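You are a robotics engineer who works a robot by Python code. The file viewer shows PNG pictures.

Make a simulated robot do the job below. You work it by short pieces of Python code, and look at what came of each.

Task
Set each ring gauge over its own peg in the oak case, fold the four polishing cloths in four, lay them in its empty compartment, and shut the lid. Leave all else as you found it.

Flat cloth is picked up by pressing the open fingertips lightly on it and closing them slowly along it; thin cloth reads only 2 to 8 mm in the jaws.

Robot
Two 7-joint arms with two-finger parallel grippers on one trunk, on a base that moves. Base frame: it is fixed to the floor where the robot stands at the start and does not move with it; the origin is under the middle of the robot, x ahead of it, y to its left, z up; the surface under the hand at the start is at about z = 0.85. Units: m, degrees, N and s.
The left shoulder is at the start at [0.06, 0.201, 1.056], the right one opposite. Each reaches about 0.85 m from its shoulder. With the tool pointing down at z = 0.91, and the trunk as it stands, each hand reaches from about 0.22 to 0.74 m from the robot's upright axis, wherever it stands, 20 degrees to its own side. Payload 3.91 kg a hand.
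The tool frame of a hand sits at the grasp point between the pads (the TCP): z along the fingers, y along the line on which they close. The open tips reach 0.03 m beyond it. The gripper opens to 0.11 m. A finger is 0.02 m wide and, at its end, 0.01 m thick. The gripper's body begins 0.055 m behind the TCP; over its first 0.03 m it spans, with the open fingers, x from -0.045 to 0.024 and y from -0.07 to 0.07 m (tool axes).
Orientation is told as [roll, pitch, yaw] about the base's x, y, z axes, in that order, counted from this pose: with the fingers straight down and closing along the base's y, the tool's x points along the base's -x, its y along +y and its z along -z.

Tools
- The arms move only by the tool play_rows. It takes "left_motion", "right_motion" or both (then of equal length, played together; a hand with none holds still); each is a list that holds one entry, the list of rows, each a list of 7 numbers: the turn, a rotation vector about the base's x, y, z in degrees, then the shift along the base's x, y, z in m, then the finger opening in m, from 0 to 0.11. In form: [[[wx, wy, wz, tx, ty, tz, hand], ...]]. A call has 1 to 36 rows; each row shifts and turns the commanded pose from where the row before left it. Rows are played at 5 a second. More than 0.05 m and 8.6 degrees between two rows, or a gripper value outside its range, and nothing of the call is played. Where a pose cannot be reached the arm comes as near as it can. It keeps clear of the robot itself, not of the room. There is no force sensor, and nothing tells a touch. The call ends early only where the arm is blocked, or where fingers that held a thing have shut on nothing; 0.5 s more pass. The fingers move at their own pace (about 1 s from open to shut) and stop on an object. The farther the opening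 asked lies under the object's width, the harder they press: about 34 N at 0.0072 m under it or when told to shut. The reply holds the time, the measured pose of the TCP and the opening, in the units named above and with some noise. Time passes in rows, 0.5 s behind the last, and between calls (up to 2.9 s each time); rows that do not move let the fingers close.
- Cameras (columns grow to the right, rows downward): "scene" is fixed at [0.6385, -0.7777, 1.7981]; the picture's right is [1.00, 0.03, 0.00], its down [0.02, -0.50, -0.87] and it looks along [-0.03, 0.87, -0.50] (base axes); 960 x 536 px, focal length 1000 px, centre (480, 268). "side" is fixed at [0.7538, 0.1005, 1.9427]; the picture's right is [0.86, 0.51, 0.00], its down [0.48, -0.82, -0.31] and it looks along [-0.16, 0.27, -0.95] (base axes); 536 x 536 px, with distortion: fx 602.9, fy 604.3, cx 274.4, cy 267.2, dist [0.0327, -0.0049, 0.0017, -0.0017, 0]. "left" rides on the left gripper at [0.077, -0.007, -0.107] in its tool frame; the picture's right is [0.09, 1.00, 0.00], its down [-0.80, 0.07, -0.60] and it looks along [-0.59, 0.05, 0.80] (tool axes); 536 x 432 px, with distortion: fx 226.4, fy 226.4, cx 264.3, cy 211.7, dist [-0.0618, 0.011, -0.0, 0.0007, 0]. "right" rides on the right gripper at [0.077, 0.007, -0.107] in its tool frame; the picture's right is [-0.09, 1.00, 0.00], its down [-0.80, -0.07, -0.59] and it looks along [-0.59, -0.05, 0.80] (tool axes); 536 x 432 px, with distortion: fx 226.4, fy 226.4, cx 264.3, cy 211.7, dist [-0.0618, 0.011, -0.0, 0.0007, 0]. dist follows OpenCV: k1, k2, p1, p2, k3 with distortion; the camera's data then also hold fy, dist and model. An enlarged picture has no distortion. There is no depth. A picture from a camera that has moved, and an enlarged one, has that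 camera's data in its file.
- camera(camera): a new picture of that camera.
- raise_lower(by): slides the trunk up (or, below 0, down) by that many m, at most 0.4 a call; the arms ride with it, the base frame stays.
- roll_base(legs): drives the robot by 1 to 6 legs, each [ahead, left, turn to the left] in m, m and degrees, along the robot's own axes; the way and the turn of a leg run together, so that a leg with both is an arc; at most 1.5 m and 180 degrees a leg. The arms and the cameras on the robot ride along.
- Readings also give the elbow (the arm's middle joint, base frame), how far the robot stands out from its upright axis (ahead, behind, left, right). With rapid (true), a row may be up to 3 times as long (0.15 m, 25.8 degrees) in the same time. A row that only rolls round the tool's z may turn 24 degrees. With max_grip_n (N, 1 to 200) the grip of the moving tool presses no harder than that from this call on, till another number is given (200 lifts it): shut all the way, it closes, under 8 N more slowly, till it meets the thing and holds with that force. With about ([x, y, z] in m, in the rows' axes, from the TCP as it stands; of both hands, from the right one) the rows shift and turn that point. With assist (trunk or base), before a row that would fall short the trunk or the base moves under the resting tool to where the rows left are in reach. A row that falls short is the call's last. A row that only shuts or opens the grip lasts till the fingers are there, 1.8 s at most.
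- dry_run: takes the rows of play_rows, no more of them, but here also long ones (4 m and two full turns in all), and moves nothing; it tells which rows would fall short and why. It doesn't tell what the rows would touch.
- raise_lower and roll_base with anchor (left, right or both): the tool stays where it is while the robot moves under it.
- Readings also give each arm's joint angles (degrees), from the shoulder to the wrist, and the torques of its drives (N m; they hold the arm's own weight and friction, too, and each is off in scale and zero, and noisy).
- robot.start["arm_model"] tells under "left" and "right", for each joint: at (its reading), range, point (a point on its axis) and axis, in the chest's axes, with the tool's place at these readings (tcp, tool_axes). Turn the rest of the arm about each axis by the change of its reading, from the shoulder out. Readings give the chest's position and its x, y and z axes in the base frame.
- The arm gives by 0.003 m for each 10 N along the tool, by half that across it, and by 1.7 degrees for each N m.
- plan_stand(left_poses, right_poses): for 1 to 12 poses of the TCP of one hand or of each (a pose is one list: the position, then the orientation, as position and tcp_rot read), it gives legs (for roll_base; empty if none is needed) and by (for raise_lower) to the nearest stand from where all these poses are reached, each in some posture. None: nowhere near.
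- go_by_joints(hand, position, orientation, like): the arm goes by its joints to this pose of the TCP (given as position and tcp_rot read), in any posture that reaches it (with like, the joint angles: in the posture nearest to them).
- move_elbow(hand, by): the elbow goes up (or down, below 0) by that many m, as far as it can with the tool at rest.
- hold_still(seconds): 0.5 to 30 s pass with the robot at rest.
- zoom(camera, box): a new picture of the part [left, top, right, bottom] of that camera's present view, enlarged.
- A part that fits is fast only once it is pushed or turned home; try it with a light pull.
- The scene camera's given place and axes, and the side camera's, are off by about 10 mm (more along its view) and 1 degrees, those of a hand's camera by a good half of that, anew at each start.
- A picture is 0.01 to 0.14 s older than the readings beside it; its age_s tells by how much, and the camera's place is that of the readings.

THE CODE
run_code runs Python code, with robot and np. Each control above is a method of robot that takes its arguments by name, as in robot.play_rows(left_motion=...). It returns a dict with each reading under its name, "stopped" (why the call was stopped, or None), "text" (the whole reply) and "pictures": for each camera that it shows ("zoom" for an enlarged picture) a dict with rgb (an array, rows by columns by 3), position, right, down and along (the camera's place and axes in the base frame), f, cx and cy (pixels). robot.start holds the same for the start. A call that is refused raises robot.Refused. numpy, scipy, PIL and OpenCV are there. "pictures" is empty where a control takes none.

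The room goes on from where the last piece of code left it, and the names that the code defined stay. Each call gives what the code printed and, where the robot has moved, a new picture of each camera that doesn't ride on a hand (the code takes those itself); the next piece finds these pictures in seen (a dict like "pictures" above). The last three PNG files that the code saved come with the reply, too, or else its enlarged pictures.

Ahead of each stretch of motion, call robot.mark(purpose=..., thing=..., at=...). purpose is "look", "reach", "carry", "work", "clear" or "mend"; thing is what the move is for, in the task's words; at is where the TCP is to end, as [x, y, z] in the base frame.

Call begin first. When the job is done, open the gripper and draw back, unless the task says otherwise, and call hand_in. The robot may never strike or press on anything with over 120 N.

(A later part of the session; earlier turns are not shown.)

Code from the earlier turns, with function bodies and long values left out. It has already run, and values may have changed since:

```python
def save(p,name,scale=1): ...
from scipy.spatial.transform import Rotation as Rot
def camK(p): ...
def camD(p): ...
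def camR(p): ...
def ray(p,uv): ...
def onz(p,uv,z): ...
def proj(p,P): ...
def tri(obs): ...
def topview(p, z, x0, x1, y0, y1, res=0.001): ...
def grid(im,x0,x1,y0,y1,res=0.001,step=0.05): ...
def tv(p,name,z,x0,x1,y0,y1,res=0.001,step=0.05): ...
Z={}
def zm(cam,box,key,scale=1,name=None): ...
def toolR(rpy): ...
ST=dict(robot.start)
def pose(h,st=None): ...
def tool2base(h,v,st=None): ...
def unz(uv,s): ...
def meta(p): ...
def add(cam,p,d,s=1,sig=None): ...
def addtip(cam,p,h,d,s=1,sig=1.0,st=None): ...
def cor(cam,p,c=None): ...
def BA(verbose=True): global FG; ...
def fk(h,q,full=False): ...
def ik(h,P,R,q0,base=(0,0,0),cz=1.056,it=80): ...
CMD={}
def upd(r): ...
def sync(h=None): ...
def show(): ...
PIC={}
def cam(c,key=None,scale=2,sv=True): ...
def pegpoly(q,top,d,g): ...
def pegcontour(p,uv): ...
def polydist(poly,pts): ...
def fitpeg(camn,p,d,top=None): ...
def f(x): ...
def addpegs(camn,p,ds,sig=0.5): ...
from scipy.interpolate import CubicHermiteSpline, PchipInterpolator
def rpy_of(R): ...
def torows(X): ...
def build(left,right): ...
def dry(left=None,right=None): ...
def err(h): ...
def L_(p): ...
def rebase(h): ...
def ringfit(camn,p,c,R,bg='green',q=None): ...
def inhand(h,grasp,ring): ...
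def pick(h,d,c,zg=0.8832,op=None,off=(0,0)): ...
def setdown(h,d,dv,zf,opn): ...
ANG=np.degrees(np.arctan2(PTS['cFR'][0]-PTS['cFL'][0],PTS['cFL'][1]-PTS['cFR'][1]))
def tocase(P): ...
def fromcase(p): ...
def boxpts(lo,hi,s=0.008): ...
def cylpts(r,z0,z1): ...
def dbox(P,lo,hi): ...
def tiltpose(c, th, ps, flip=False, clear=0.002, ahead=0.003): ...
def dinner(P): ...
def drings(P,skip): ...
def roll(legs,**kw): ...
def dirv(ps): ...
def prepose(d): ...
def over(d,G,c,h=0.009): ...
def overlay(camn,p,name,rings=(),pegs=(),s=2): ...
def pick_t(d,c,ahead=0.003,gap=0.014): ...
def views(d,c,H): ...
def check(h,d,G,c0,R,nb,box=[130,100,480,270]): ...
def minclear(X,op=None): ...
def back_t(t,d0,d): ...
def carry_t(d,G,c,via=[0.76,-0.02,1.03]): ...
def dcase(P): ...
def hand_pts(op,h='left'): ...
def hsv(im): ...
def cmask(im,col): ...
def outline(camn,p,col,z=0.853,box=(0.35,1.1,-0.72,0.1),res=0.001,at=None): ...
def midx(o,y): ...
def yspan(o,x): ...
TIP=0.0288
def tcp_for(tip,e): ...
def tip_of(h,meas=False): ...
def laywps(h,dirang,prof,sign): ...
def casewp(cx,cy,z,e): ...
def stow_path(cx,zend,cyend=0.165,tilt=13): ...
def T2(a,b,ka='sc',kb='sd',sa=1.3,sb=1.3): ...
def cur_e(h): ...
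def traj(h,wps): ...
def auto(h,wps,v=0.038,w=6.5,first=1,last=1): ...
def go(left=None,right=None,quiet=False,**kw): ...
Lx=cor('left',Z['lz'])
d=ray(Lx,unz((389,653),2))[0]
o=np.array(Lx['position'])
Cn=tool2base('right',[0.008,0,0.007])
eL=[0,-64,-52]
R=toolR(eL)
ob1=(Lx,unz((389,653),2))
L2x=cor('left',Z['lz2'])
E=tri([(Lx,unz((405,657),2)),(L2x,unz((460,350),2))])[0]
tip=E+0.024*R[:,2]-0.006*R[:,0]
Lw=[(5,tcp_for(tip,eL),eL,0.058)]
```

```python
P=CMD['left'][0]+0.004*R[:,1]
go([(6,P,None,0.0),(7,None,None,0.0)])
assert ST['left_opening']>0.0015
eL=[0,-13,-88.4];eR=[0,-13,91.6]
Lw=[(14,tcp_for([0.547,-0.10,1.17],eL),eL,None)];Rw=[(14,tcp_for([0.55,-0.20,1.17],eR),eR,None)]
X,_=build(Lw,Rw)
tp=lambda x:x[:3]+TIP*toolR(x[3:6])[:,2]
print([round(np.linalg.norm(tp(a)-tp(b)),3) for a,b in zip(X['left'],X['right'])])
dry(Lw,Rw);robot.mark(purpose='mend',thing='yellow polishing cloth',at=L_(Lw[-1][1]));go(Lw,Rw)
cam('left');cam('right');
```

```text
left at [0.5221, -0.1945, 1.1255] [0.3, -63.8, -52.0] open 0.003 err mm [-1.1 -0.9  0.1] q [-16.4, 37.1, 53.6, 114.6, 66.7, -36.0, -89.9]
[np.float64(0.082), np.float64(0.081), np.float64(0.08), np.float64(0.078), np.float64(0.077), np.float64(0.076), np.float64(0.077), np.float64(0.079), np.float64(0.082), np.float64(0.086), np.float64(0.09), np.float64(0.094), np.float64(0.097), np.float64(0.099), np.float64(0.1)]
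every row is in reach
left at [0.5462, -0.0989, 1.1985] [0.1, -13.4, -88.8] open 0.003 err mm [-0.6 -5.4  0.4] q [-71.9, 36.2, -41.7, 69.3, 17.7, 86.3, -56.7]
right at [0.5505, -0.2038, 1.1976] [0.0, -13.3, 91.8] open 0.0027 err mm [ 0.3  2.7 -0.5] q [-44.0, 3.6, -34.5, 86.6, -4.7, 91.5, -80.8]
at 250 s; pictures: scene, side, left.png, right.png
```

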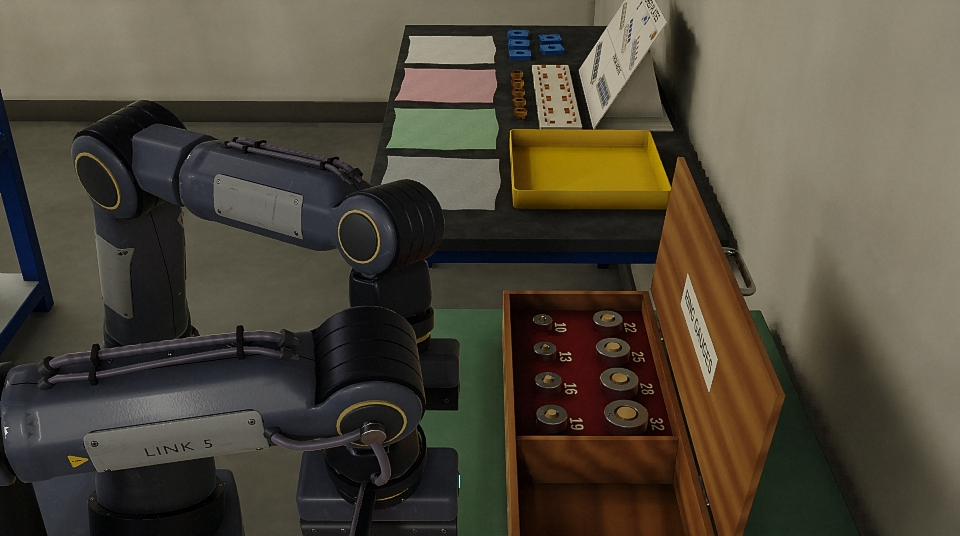

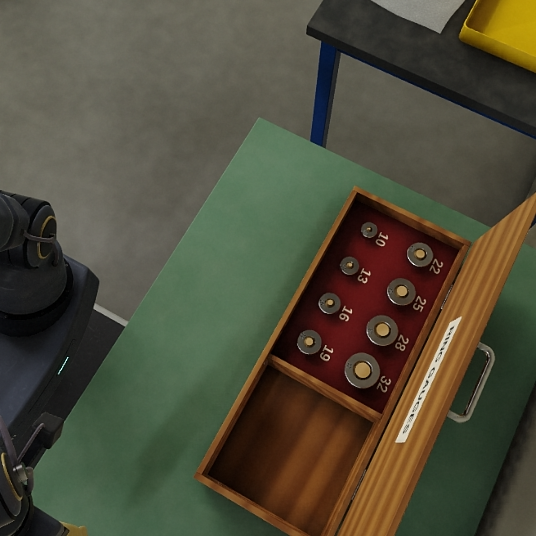

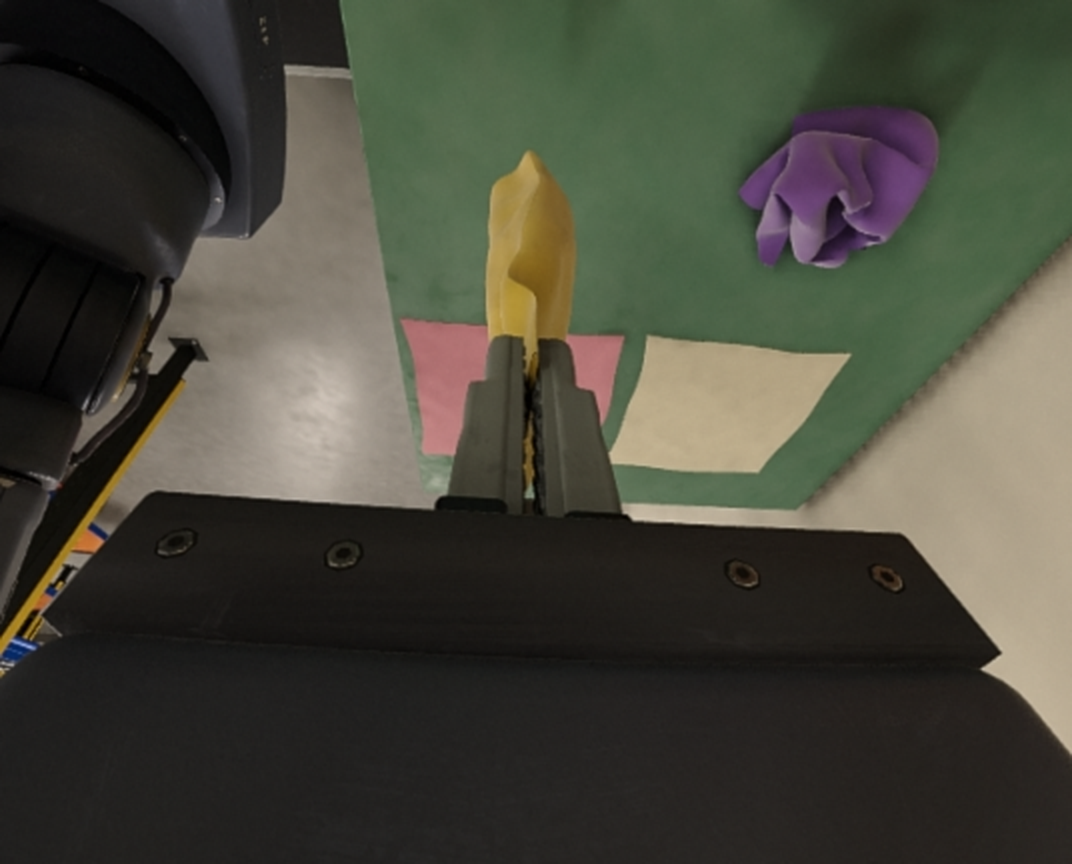

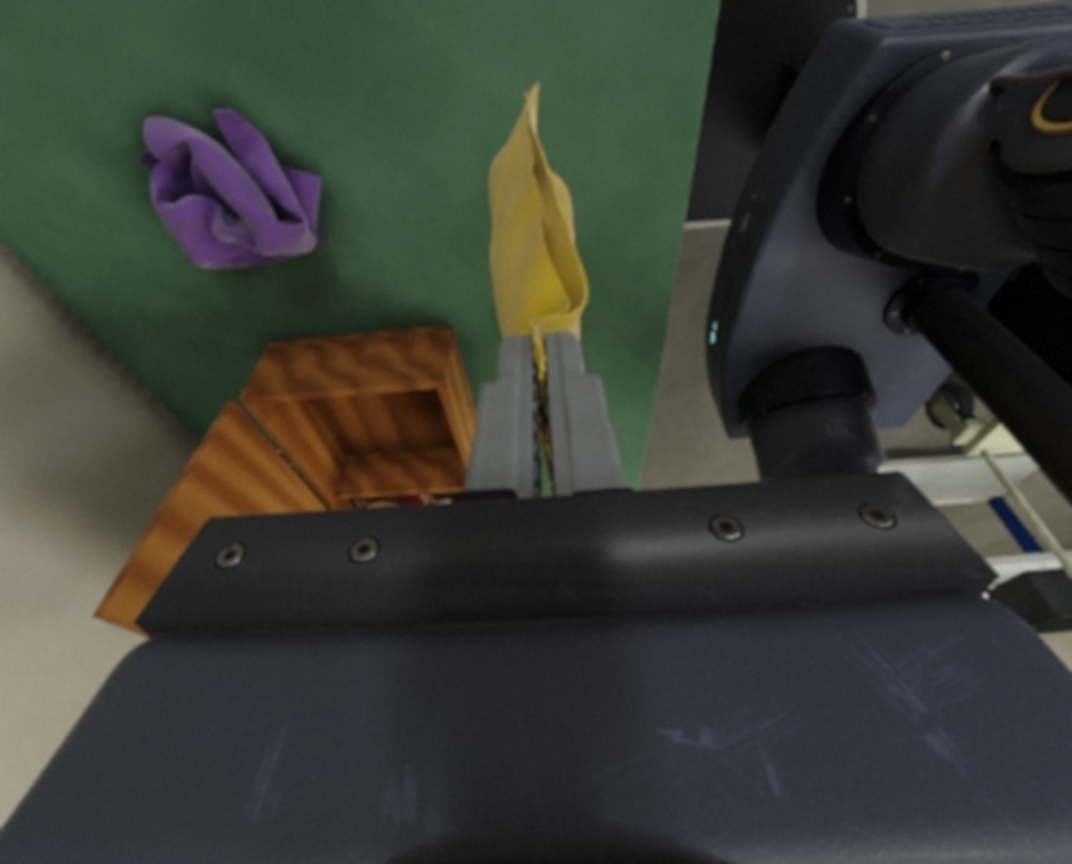

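```python
def near_e(R,ref):
    e=rpy_of(R);c=[e,np.array([e[0]+180,180-e[1],e[2]+180])]
    c=[(x-ref+180)%360-180+ref for x in c];return min(c,key=lambda x:np.abs(x-ref).sum())
def pairpose(v):
    # v: x,y,z of the point between the tips, angle of the hands' line, tilt toward the robot, separation, outward lean, opening
    M=Rot.from_euler('z',v[3],degrees=True).as_matrix();T=M@Rot.from_euler('y',-v[4],degrees=True).as_matrix();out={}
    for h,s in(('left',1),('right',-1)):
        R=T@toolR([0,-v[6],-90*s]);out[h]=(np.array(v[:3])+M@np.array([0,s*v[5]/2,0])-TIP*R[:,2],R)
    return out
def pairtraj(v0,wps):
    t=np.array([0]+[w[0] for w in wps],float);V=np.array([v0]+[w[1] for w in wps],float);N=int(round(t[-1]))
    d=PchipInterpolator(t,V).derivative()(t);d[0]*=0.3;d[-1]=0
    W=CubicHermiteSpline(t,V,d)(np.arange(N+1));W[:,7]=np.interp(np.arange(N+1),t,V[:,7]);X={}
    for h in('left','right'):
        e=cur_e(h);rows=[np.r_[CMD[h][0],e,CMD[h][2]]]
        for v in W[1:]:
            P,R=pairpose(v)[h];e=near_e(R,e);rows.append(np.r_[P,e,v[7]])
        X[h]=np.array(rows)
    return X['left'],X['right']
def cv(cx,cy,z,tilt,sep,lean=13,op=0.0,ang=None):
    p=fromcase([cx,cy,0]);return [p[0],p[1],z,ANG if ang is None else ang,tilt,sep,lean,op]
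def clr(XL,XR):
    for X in(XL,XR): print([round(1000*minclear(X[i:i+1],0.004)) for i in range(len(X))])
PV=[0.5485,-0.15,1.17,1.6,0,0.1,13,0]
sp=0.089
W=[(2,[0.55,-0.135,1.178,1.6,1,sp,13,0]),(8,[0.62,0.03,1.205,1.6,10,sp,13,0]),(13,cv(0.035,0.104,1.195,15,sp)),(17,cv(0.04,0.107,1.105,15,sp)),(21,cv(0.105,0.107,1.04,15,sp)),(26,cv(0.175,0.107,0.985,15,sp))]
XL,XR=pairtraj(PV,W);clr(XL,XR);dry(XL,XR)
```

```text
[267, 268, 269, 266, 262, 258, 259, 260, 259, 252, 239, 223, 210, 204, 201, 191, 179, 156, 139, 127, 118, 106, 89, 69, 51, 38, 33]
[325, 322, 317, 310, 299, 287, 277, 270, 264, 256, 239, 223, 210, 204, 201, 191, 179, 156, 139, 126, 112, 99, 86, 69, 51, 38, 33]
every row is in reach
at 250 s; pictures: scene, side
```

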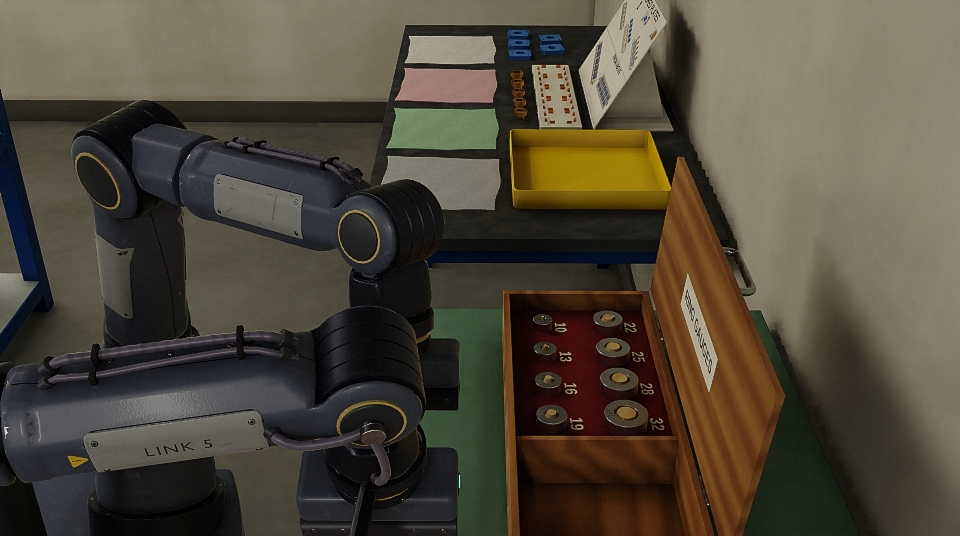

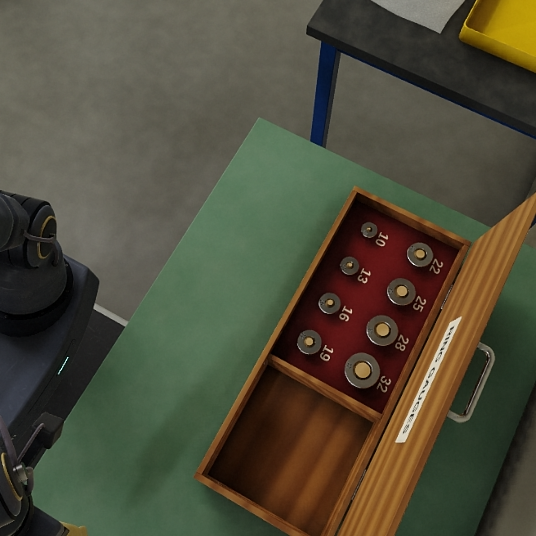

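```python
def pgo(W,purpose,thing,check=True,**kw):
    global PV
    XL,XR=pairtraj(PV,W)
    if check:
        mc=min(minclear(XL,0.004),minclear(XR,0.004));print('clear',round(mc,3));assert mc>0.004
    robot.mark(purpose=purpose,thing=thing,at=L_(XL[-1,:3]));PV=list(W[-1][1]);go(XL,XR,**kw)
YC='yellow polishing cloth'
pgo([(2,[0.55,-0.138,1.178,1.6,1,sp,13,0]),(8,[0.62,0.02,1.205,1.6,10,sp,13,0]),(15,cv(0.04,0.105,1.198,15,sp))],'carry',YC)
cam('left');cam('right');zm('scene',[400,300,680,536],'sc',1.2)
```

```text
clear 0.199
left at [0.678, 0.1815, 1.2244] [15.5, -12.6, -91.9] open 0.003 err mm [-0.8 -0.2 -0.7] q [-45.6, 24.5, -49.1, 65.9, 11.6, 82.4, -92.7]
right at [0.6817, 0.0802, 1.2252] [-15.4, -12.8, 94.9] open 0.0027 err mm [-0.   0.4  0.1] q [-50.1, 41.5, -24.6, 49.1, 2.9, 82.7, -61.9]
at 254 s; pictures: scene, side, left.png, right.png, sc.png
```

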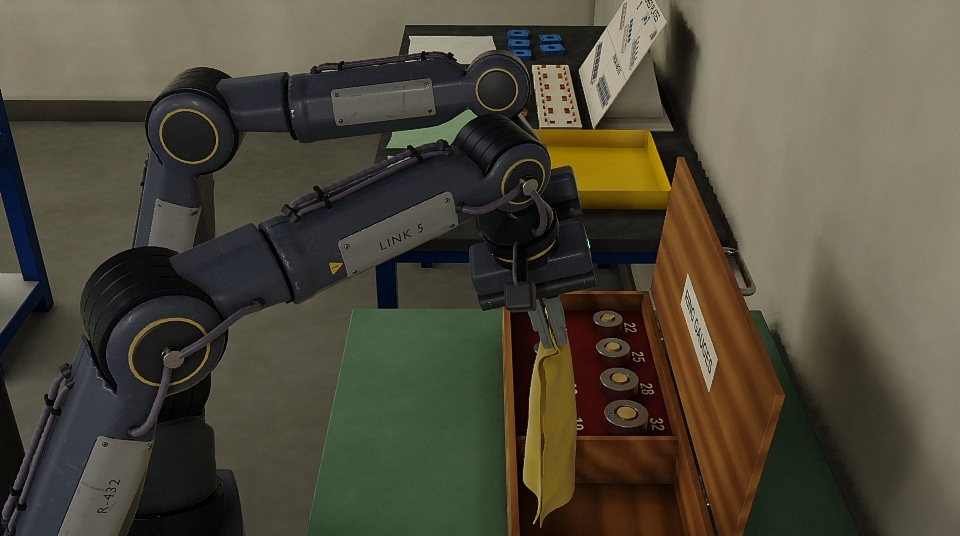

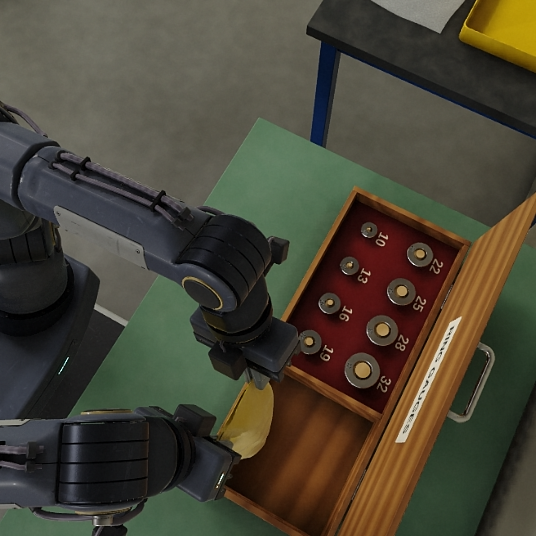

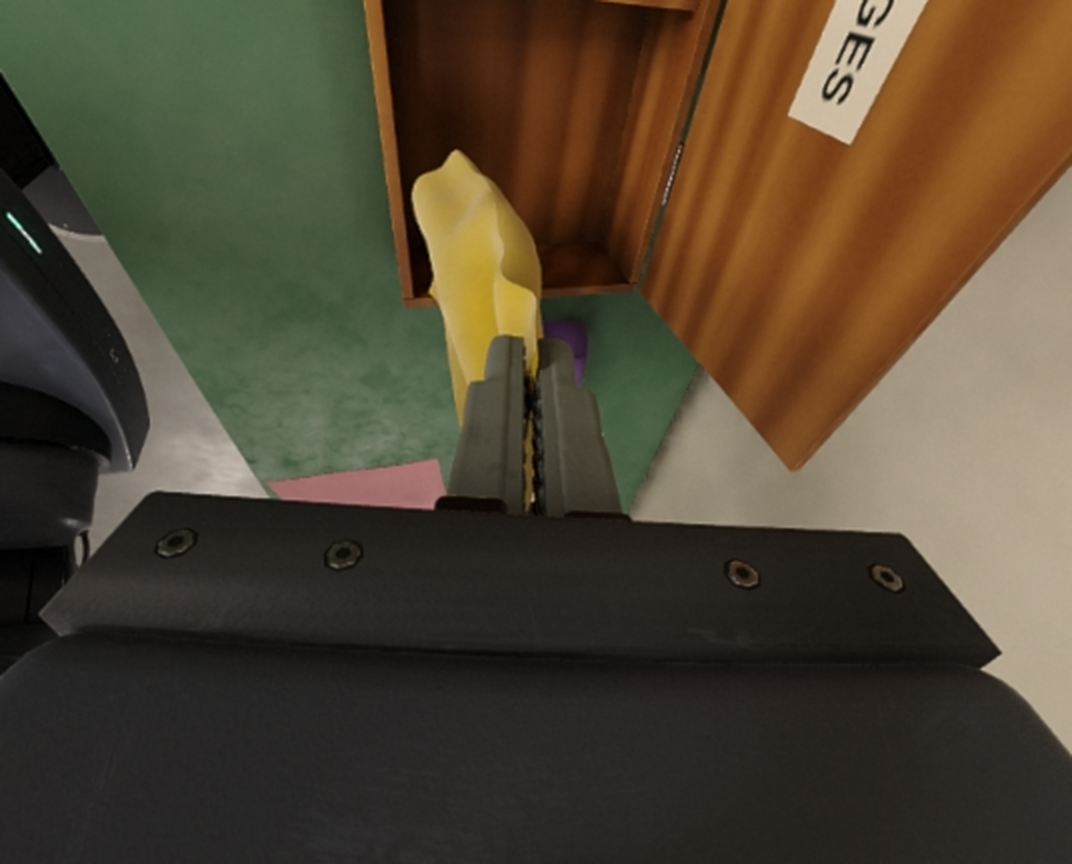

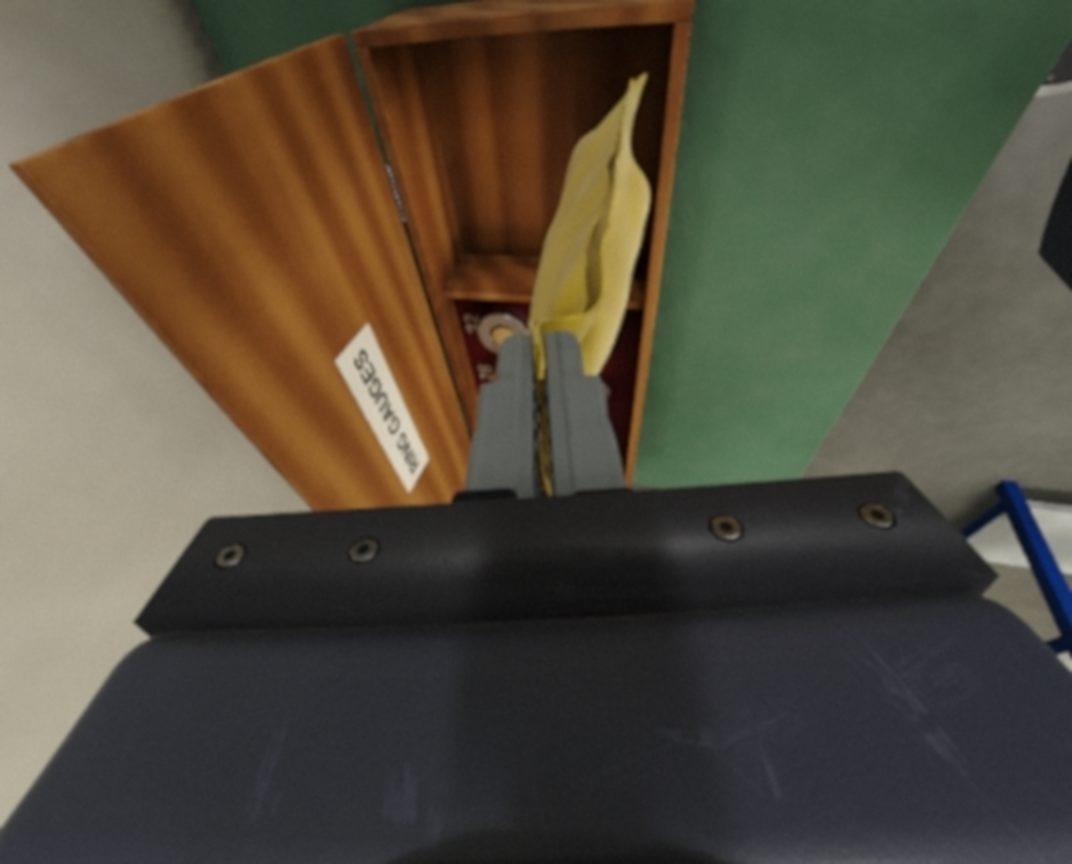

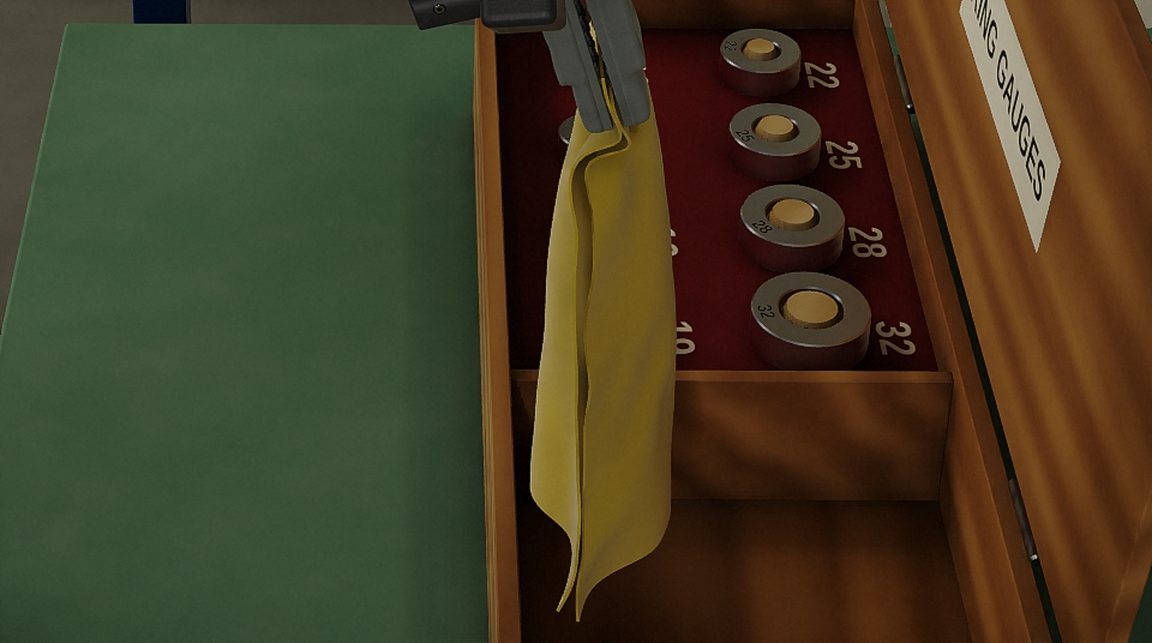

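```python
print(PV, sp)
show()
p=cam('scene','s_a'); p=cam('side','d_a')
```

```text
[np.float64(0.6875481427477467), np.float64(0.13095459259893313), 1.198, np.float64(1.6310436537677486), 15, 0.089, 13, 0.0] 0.089
left [0.678, 0.1815, 1.2244] [15.5, -12.6, -91.9] 0.003 q [-45.6, 24.5, -49.1, 65.9, 11.6, 82.4, -92.7] tq [-4.36, -8.05, -0.52, -5.92, 0.15, -0.31, 0.01]
right [0.6817, 0.0802, 1.2252] [-15.4, -12.8, 94.9] 0.0027 q [-50.1, 41.5, -24.6, 49.1, 2.9, 82.7, -61.9] tq [-4.62, -14.23, -0.03, -6.37, 0.01, -0.39, 0.01]
base [0.1595, -0.0057, 1.4] chest [0.1624, -0.0045, 1.0558] t 253.4 stopped None
at 254 s; pictures: s_a.png, d_a.png
```

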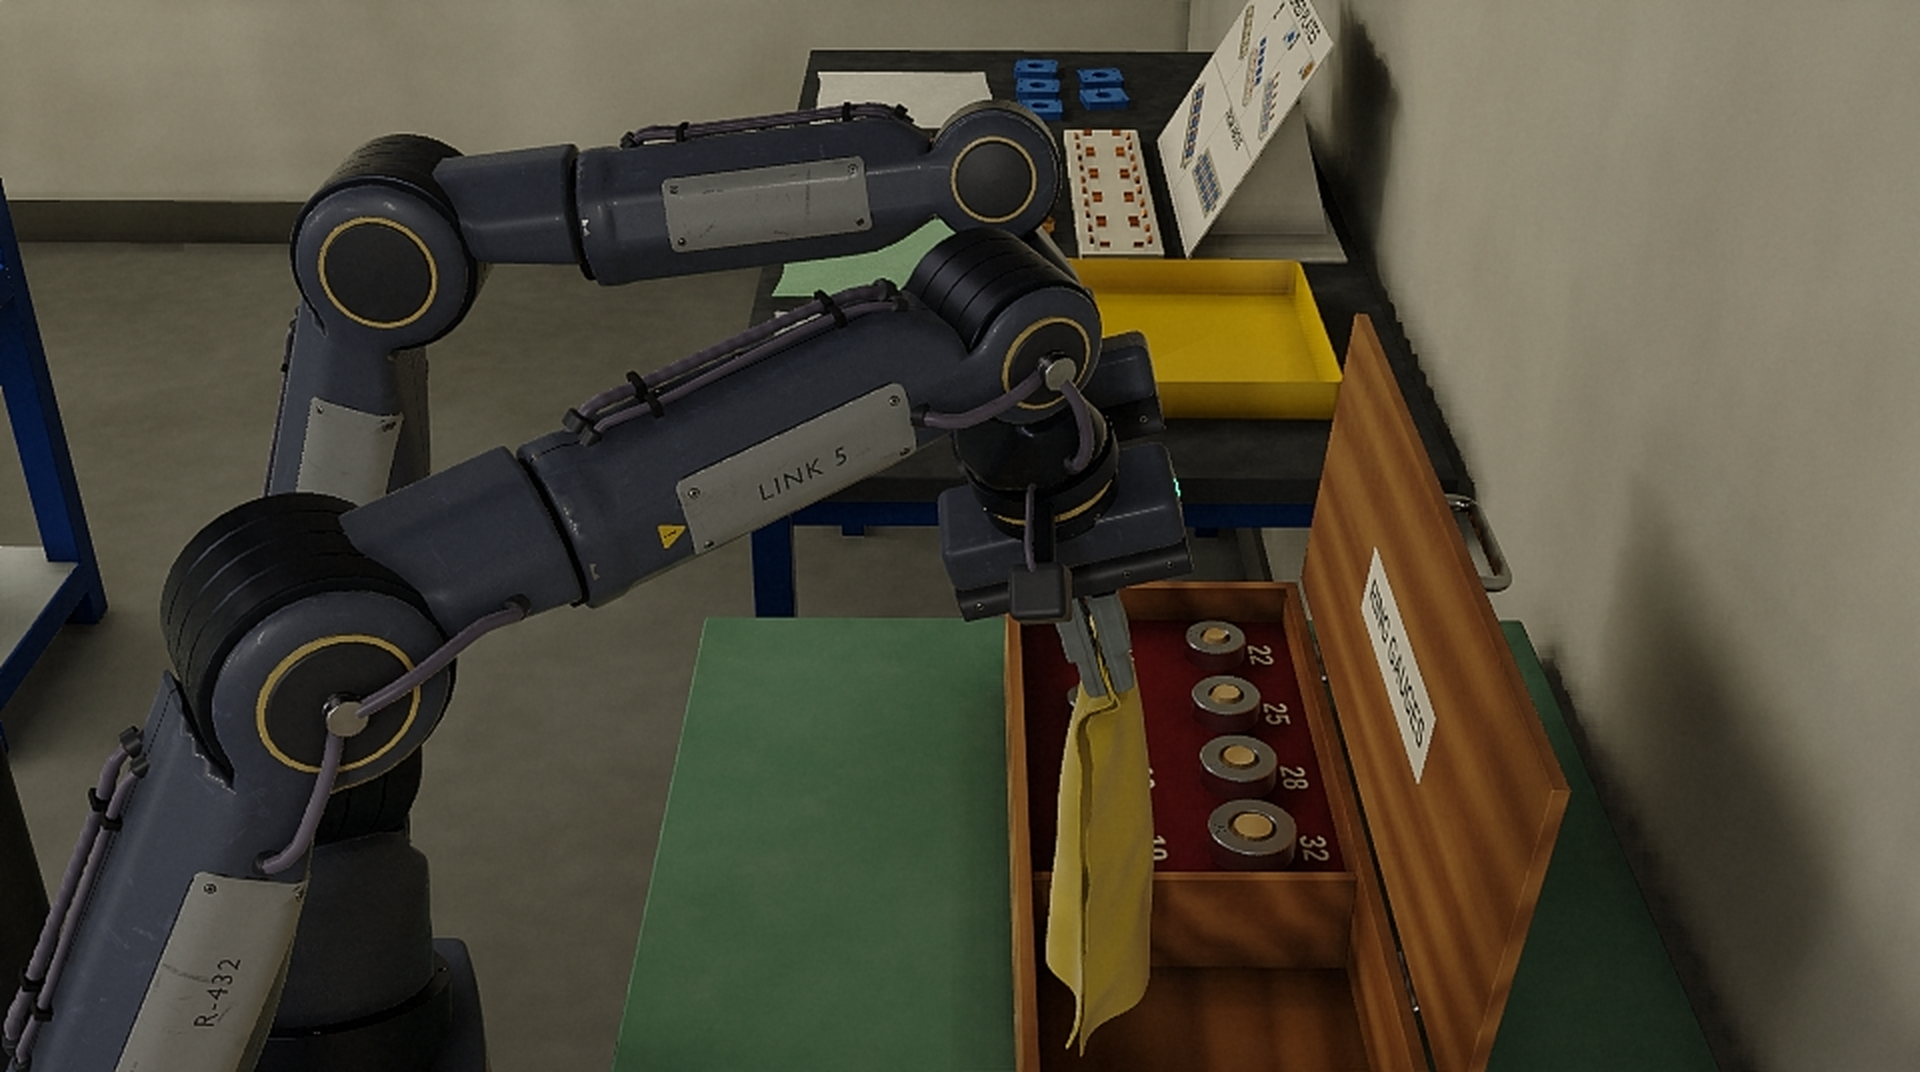

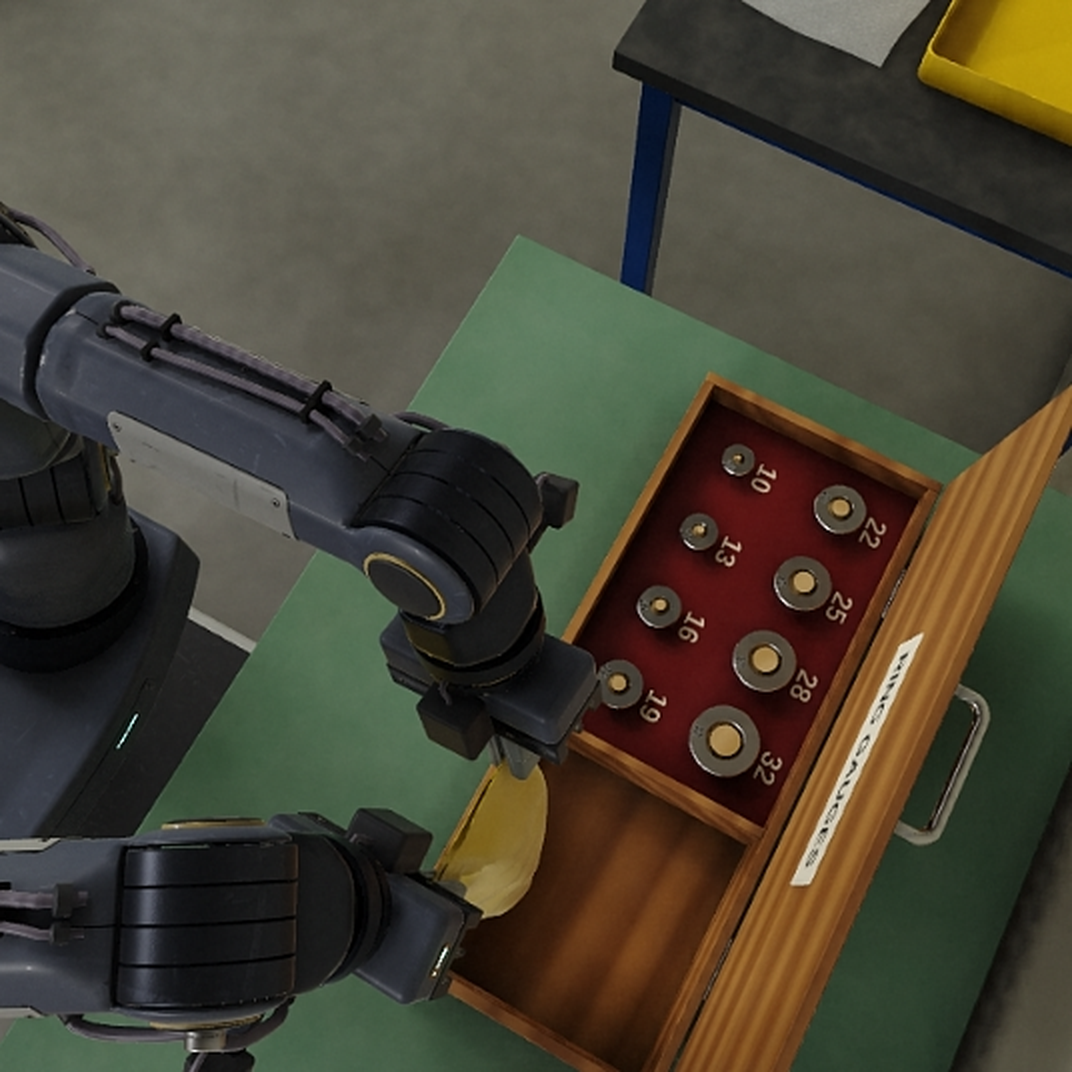

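```python
W=[(4,cv(0.04,0.107,1.105,15,sp)),(8,cv(0.105,0.107,1.04,15,sp)),(13,cv(0.175,0.107,0.985,15,sp))]
pgo(W,'work','yellow polishing cloth')
zm('scene',[440,300,800,536],'sc',1.3)
zm('side',[170,330,400,536],'sd',1.3)
cam('right','r_a')
```

```text
clear 0.033
left at [0.813, 0.187, 1.0113] [15.5, -12.6, -91.8] open 0.003 err mm [-0.7 -0.5 -0.8] q [-21.7, 50.9, -38.7, 60.1, 26.2, 62.0, -105.0]
right at [0.8167, 0.0856, 1.0122] [-15.4, -12.8, 94.9] open 0.0027 err mm [ 0.1 -0.   0.1] q [-32.8, 65.2, -20.4, 41.4, 7.2, 64.0, -71.0]
at 258 s; pictures: scene, side, sc.png, sd.png, r_a.png
```

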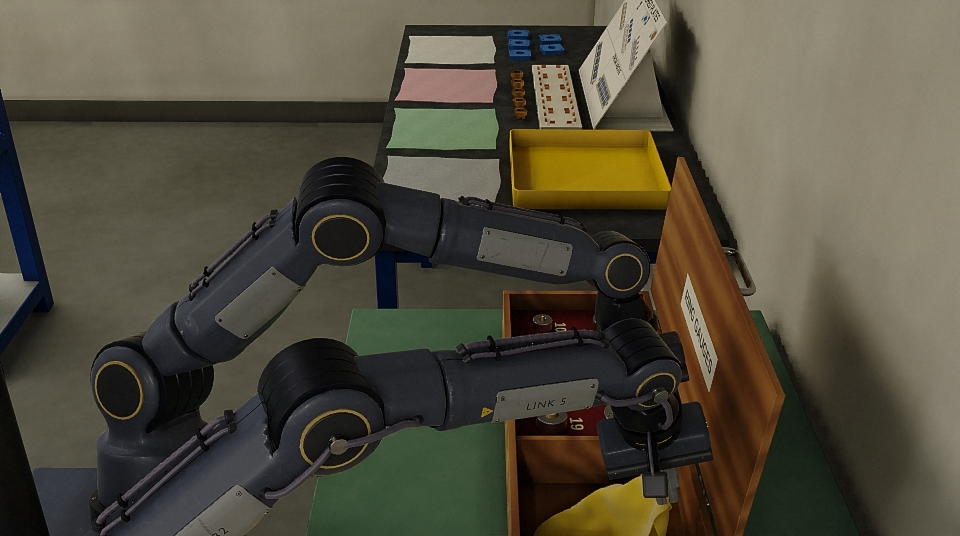

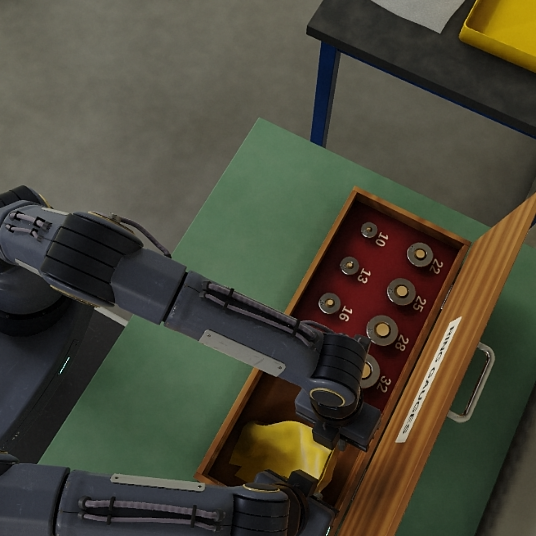

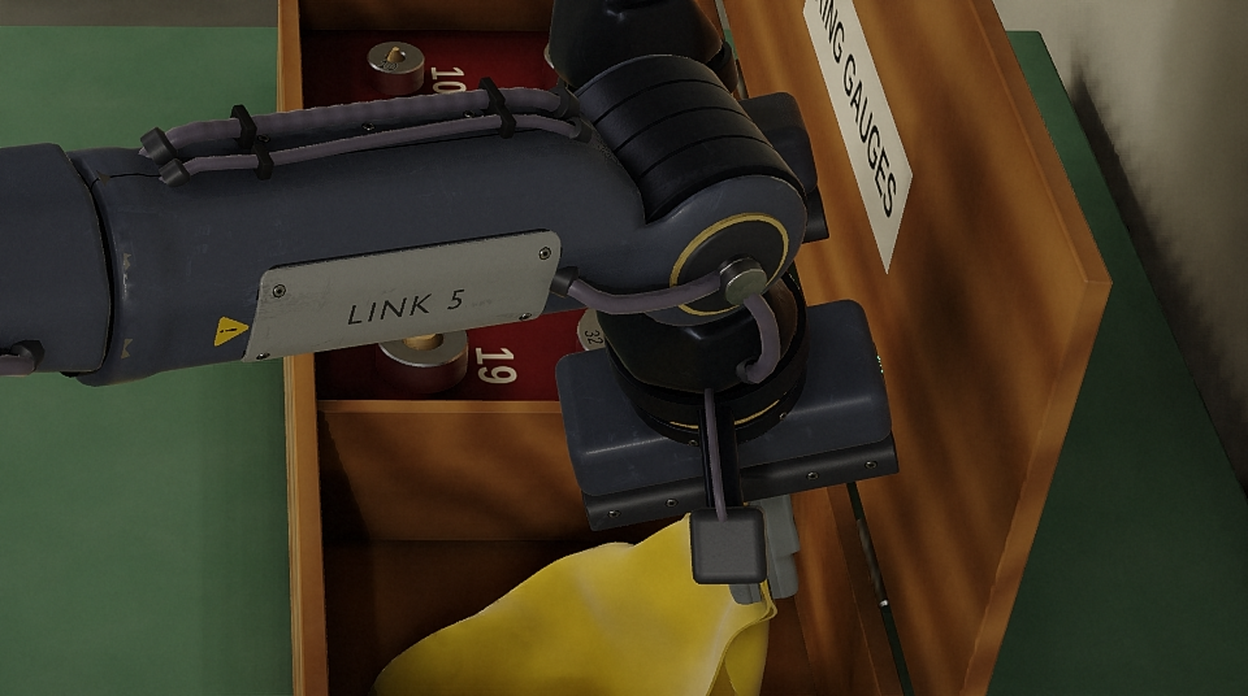

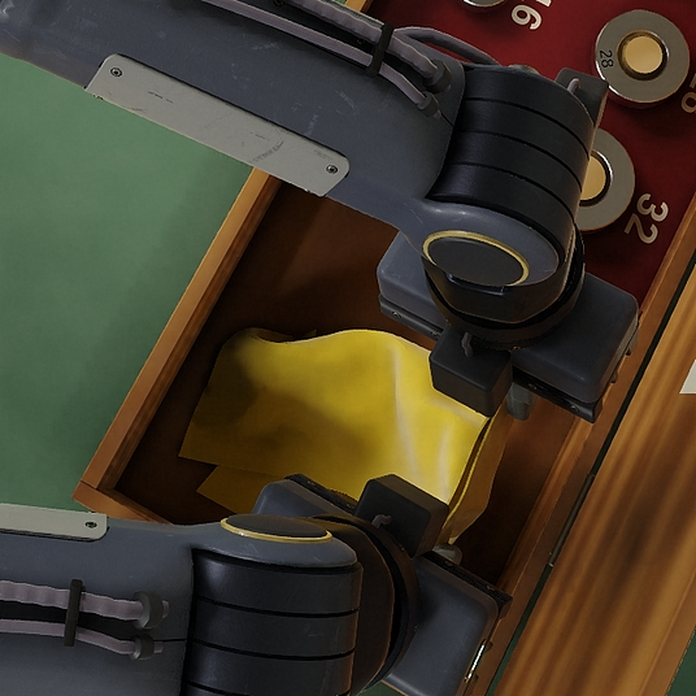

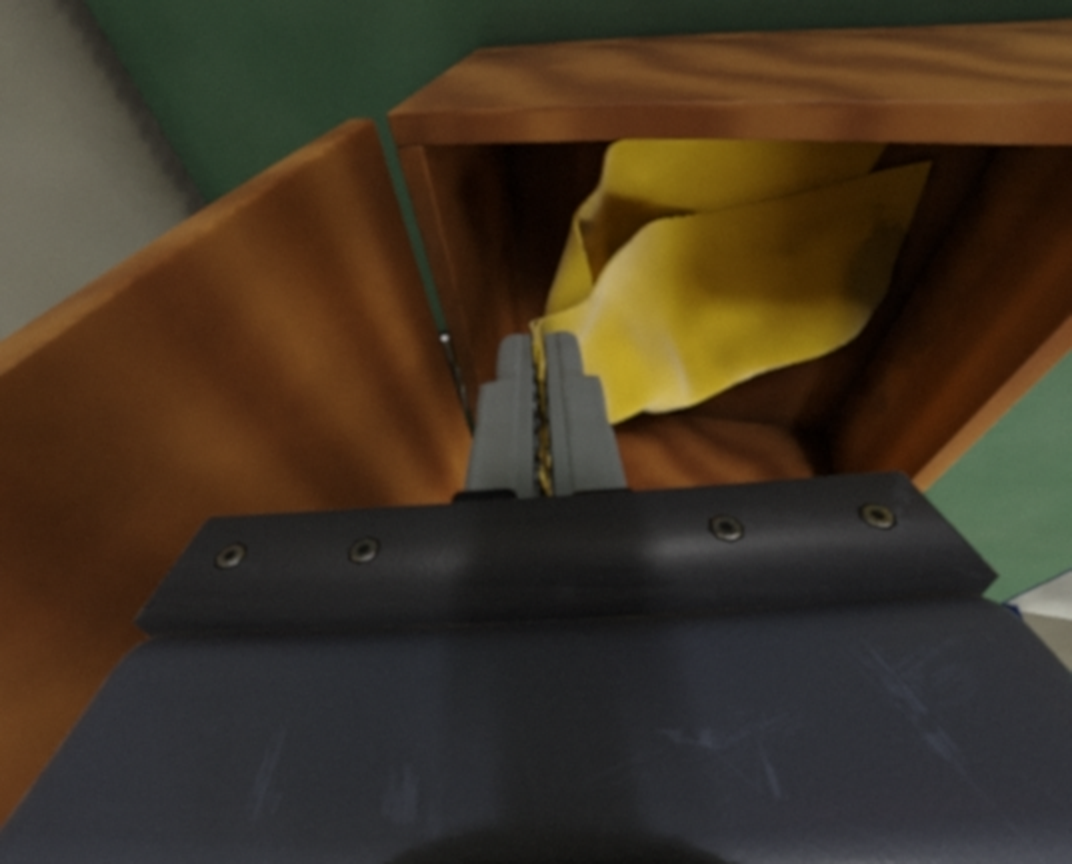

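```python
cam('left','l_a')
p=cor('side',Z['sd'])
for n,uv in dict(A=(180,456),B=(197,491),C=(247,328),D=(315,331)).items():
    print(n,np.round(tocase(onz(p,unz(uv,1.3),0.865)),3))
pr=cor('right',PIC['r_a'])
print(tocase(tri([(p,unz((180,456),1.3)),(pr,unz((931,162),2))])[0]) if isinstance(tri([(p,unz((180,456),1.3)),(pr,unz((931,162),2))]),tuple) else tocase(tri([(p,unz((180,456),1.3)),(pr,unz((931,162),2))])))
zm('right',[220,30,500,250],'rz',1.3)
```

```text
A [0.034 0.042 0.865]
B [0.051 0.03  0.865]
C [0.032 0.12  0.865]
D [0.067 0.138 0.865]
[0.0338 0.0418 0.8629]
at 258 s; pictures: l_a.png, rz.png
```

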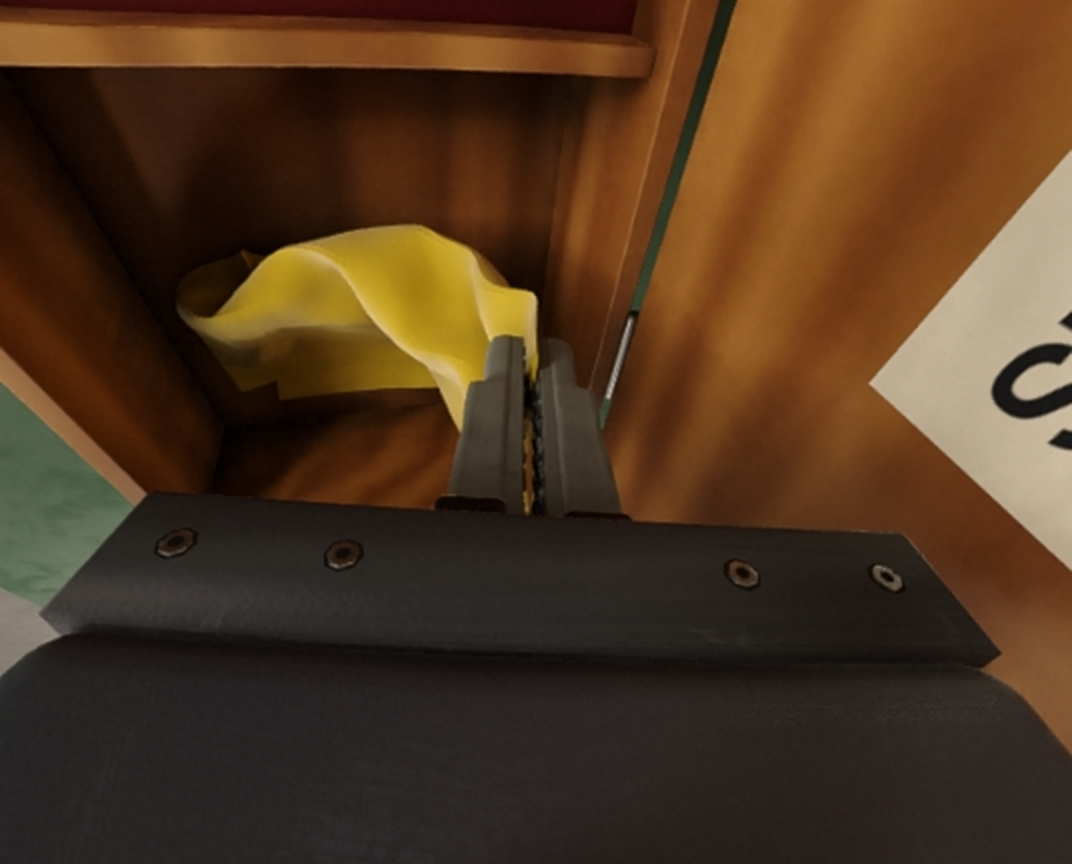

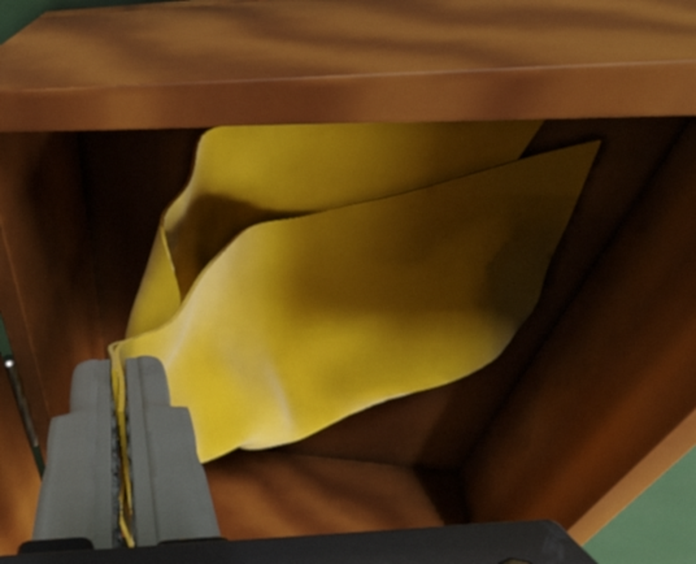

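```python
ps=cor('scene',Z['sc']);pd=cor('side',Z['sd']);pl=cor('left',PIC['l_a']);pr=cor('right',PIC['r_a'])
# voxel carving with the yellow masks (occluded areas count as unknown)
def ony(p,uv,cy):
    o=tocase(np.array(p['position']));d=tocase(np.array(p['position'])+ray(p,uv)[0])-o
    return o+d*(cy-o[1])/d[1]
for uv in [(380,680),(440,625),(490,600),(530,570),(610,545),(635,545),(690,515)]:
    print(uv,[np.round(ony(ps,unz(uv,1.3),cy),3).tolist() for cy in(0.10,0.12,0.14,0.16)])
for uv in [(220,350),(247,328),(290,343),(330,335),(360,330),(400,337),(430,350)]:
    print(uv,[np.round(tocase(onz(pd,unz(uv,1.3),z)),3).tolist() for z in(0.88,0.92,0.95)])
for uv in [(180,300),(200,268),(250,255),(300,245),(360,230),(420,228),(470,250),(500,288),(535,295)]:
    print(uv,[np.round(tocase(onz(pl,unz(uv,2),z)),3).tolist() for z in(0.865,0.89,0.92,0.95)])
```

```text
(380, 680) [[0.033, 0.1, 0.895], [0.035, 0.12, 0.875], [0.037, 0.14, 0.855], [0.038, 0.16, 0.835]]
(440, 625) [[0.057, 0.1, 0.925], [0.059, 0.12, 0.906], [0.061, 0.14, 0.887], [0.063, 0.16, 0.868]]
(490, 600) [[0.076, 0.1, 0.939], [0.078, 0.12, 0.92], [0.081, 0.14, 0.901], [0.084, 0.16, 0.882]]
(530, 570) [[0.091, 0.1, 0.955], [0.094, 0.12, 0.937], [0.097, 0.14, 0.918], [0.1, 0.16, 0.899]]
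(610, 545) [[0.122, 0.1, 0.969], [0.125, 0.12, 0.95], [0.129, 0.14, 0.932], [0.133, 0.16, 0.914]]
(635, 545) [[0.132, 0.1, 0.969], [0.136, 0.12, 0.95], [0.139, 0.14, 0.932], [0.143, 0.16, 0.914]]
(690, 515) [[0.152, 0.1, 0.985], [0.156, 0.12, 0.967], [0.161, 0.14, 0.949], [0.165, 0.16, 0.931]]
(220, 350) [[0.026, 0.102, 0.88], [0.029, 0.1, 0.92], [0.032, 0.099, 0.95]]
(247, 328) [[0.034, 0.12, 0.88], [0.036, 0.117, 0.92], [0.039, 0.116, 0.95]]
(290, 343) [[0.059, 0.124, 0.88], [0.061, 0.122, 0.92], [0.062, 0.12, 0.95]]
(330, 335) [[0.076, 0.139, 0.88], [0.078, 0.136, 0.92], [0.079, 0.134, 0.95]]
(360, 330) [[0.09, 0.149, 0.88], [0.091, 0.146, 0.92], [0.091, 0.144, 0.95]]
(400, 337) [[0.111, 0.157, 0.88], [0.111, 0.153, 0.92], [0.111, 0.151, 0.95]]
(430, 350) [[0.13, 0.158, 0.88], [0.129, 0.155, 0.92], [0.128, 0.152, 0.95]]
(180, 300) [[0.027, 0.112, 0.865], [0.04, 0.128, 0.89], [0.055, 0.147, 0.92], [0.07, 0.165, 0.95]]
(200, 268) [[0.043, 0.129, 0.865], [0.054, 0.142, 0.89], [0.067, 0.159, 0.92], [0.08, 0.175, 0.95]]
(250, 255) [[0.068, 0.134, 0.865], [0.075, 0.147, 0.89], [0.085, 0.162, 0.92], [0.095, 0.178, 0.95]]
(300, 245) [[0.091, 0.137, 0.865], [0.097, 0.15, 0.89], [0.103, 0.165, 0.92], [0.109, 0.18, 0.95]]
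(360, 230) [[0.12, 0.143, 0.865], [0.122, 0.155, 0.89], [0.125, 0.169, 0.92], [0.127, 0.184, 0.95]]
(420, 228) [[0.149, 0.142, 0.865], [0.148, 0.155, 0.89], [0.147, 0.169, 0.92], [0.145, 0.184, 0.95]]
(470, 250) [[0.174, 0.129, 0.865], [0.17, 0.143, 0.89], [0.165, 0.159, 0.92], [0.161, 0.175, 0.95]]
(500, 288) [[0.191, 0.105, 0.865], [0.185, 0.121, 0.89], [0.178, 0.141, 0.92], [0.171, 0.16, 0.95]]
(535, 295) [[0.213, 0.098, 0.865], [0.205, 0.115, 0.89], [0.195, 0.136, 0.92], [0.185, 0.156, 0.95]]
at 258 s; pictures: none, as the robot has not moved
```

```python
W=[(4,cv(0.135,0.102,0.965,21,sp)),(8,cv(0.095,0.096,0.94,27,sp)),(12,cv(0.066,0.092,0.905,30,sp))]
XL,XR=pairtraj(PV,W);clr(XL,XR)
print(dry(XL,XR))
```

```text
[33, 40, 52, 59, 58, 58, 57, 47, 38, 26, 17, 11, 9]
[33, 40, 48, 43, 39, 36, 33, 28, 25, 21, 17, 11, 9]
every row is in reach
None
at 258 s; pictures: scene, side
```

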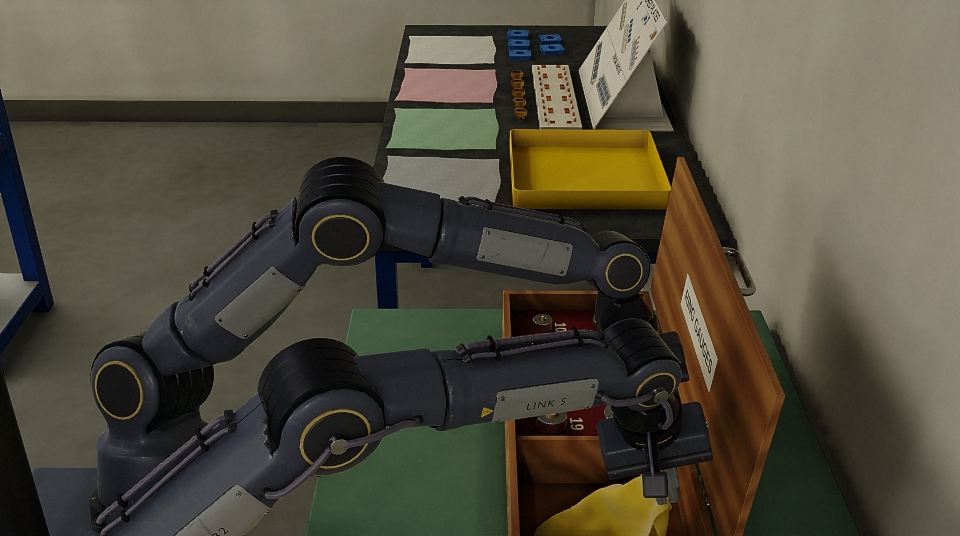

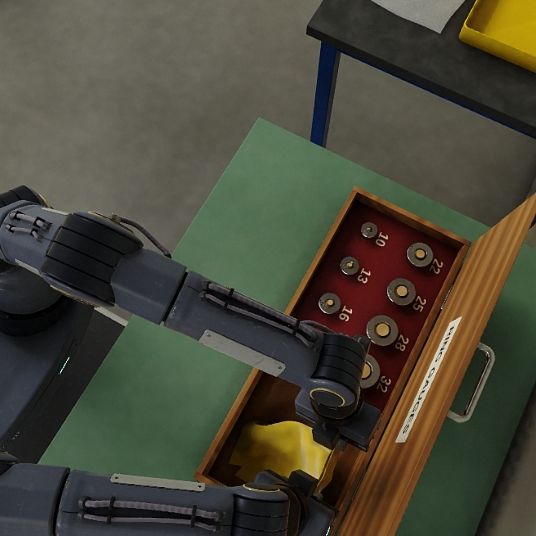

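```python
W=[(4,cv(0.135,0.102,0.965,21,sp)),(8,cv(0.095,0.096,0.942,27,sp)),(12,cv(0.068,0.092,0.91,30,sp))]
pgo(W,'work','yellow polishing cloth')
zm('side',[170,330,400,536],'sd',1.3)
zm('right',[100,0,500,260],'rz',1.3)
zm('left',[60,0,460,260],'lz',1.3)
```

```text
clear 0.012
left at [0.7, 0.1688, 0.9339] [30.7, -11.3, -94.9] open 0.003 err mm [-0.4 -0.5 -0.4] q [-21.9, 34.4, -25.7, 107.5, 34.8, 13.6, -126.7]
right at [0.7032, 0.0674, 0.9342] [-30.5, -11.3, 98.0] open 0.0027 err mm [-0.1  0.  -0.1] q [-48.6, 51.8, -27.4, 94.6, 4.4, 14.7, -67.6]
at 261 s; pictures: scene, side, sd.png, rz.png, lz.png
```

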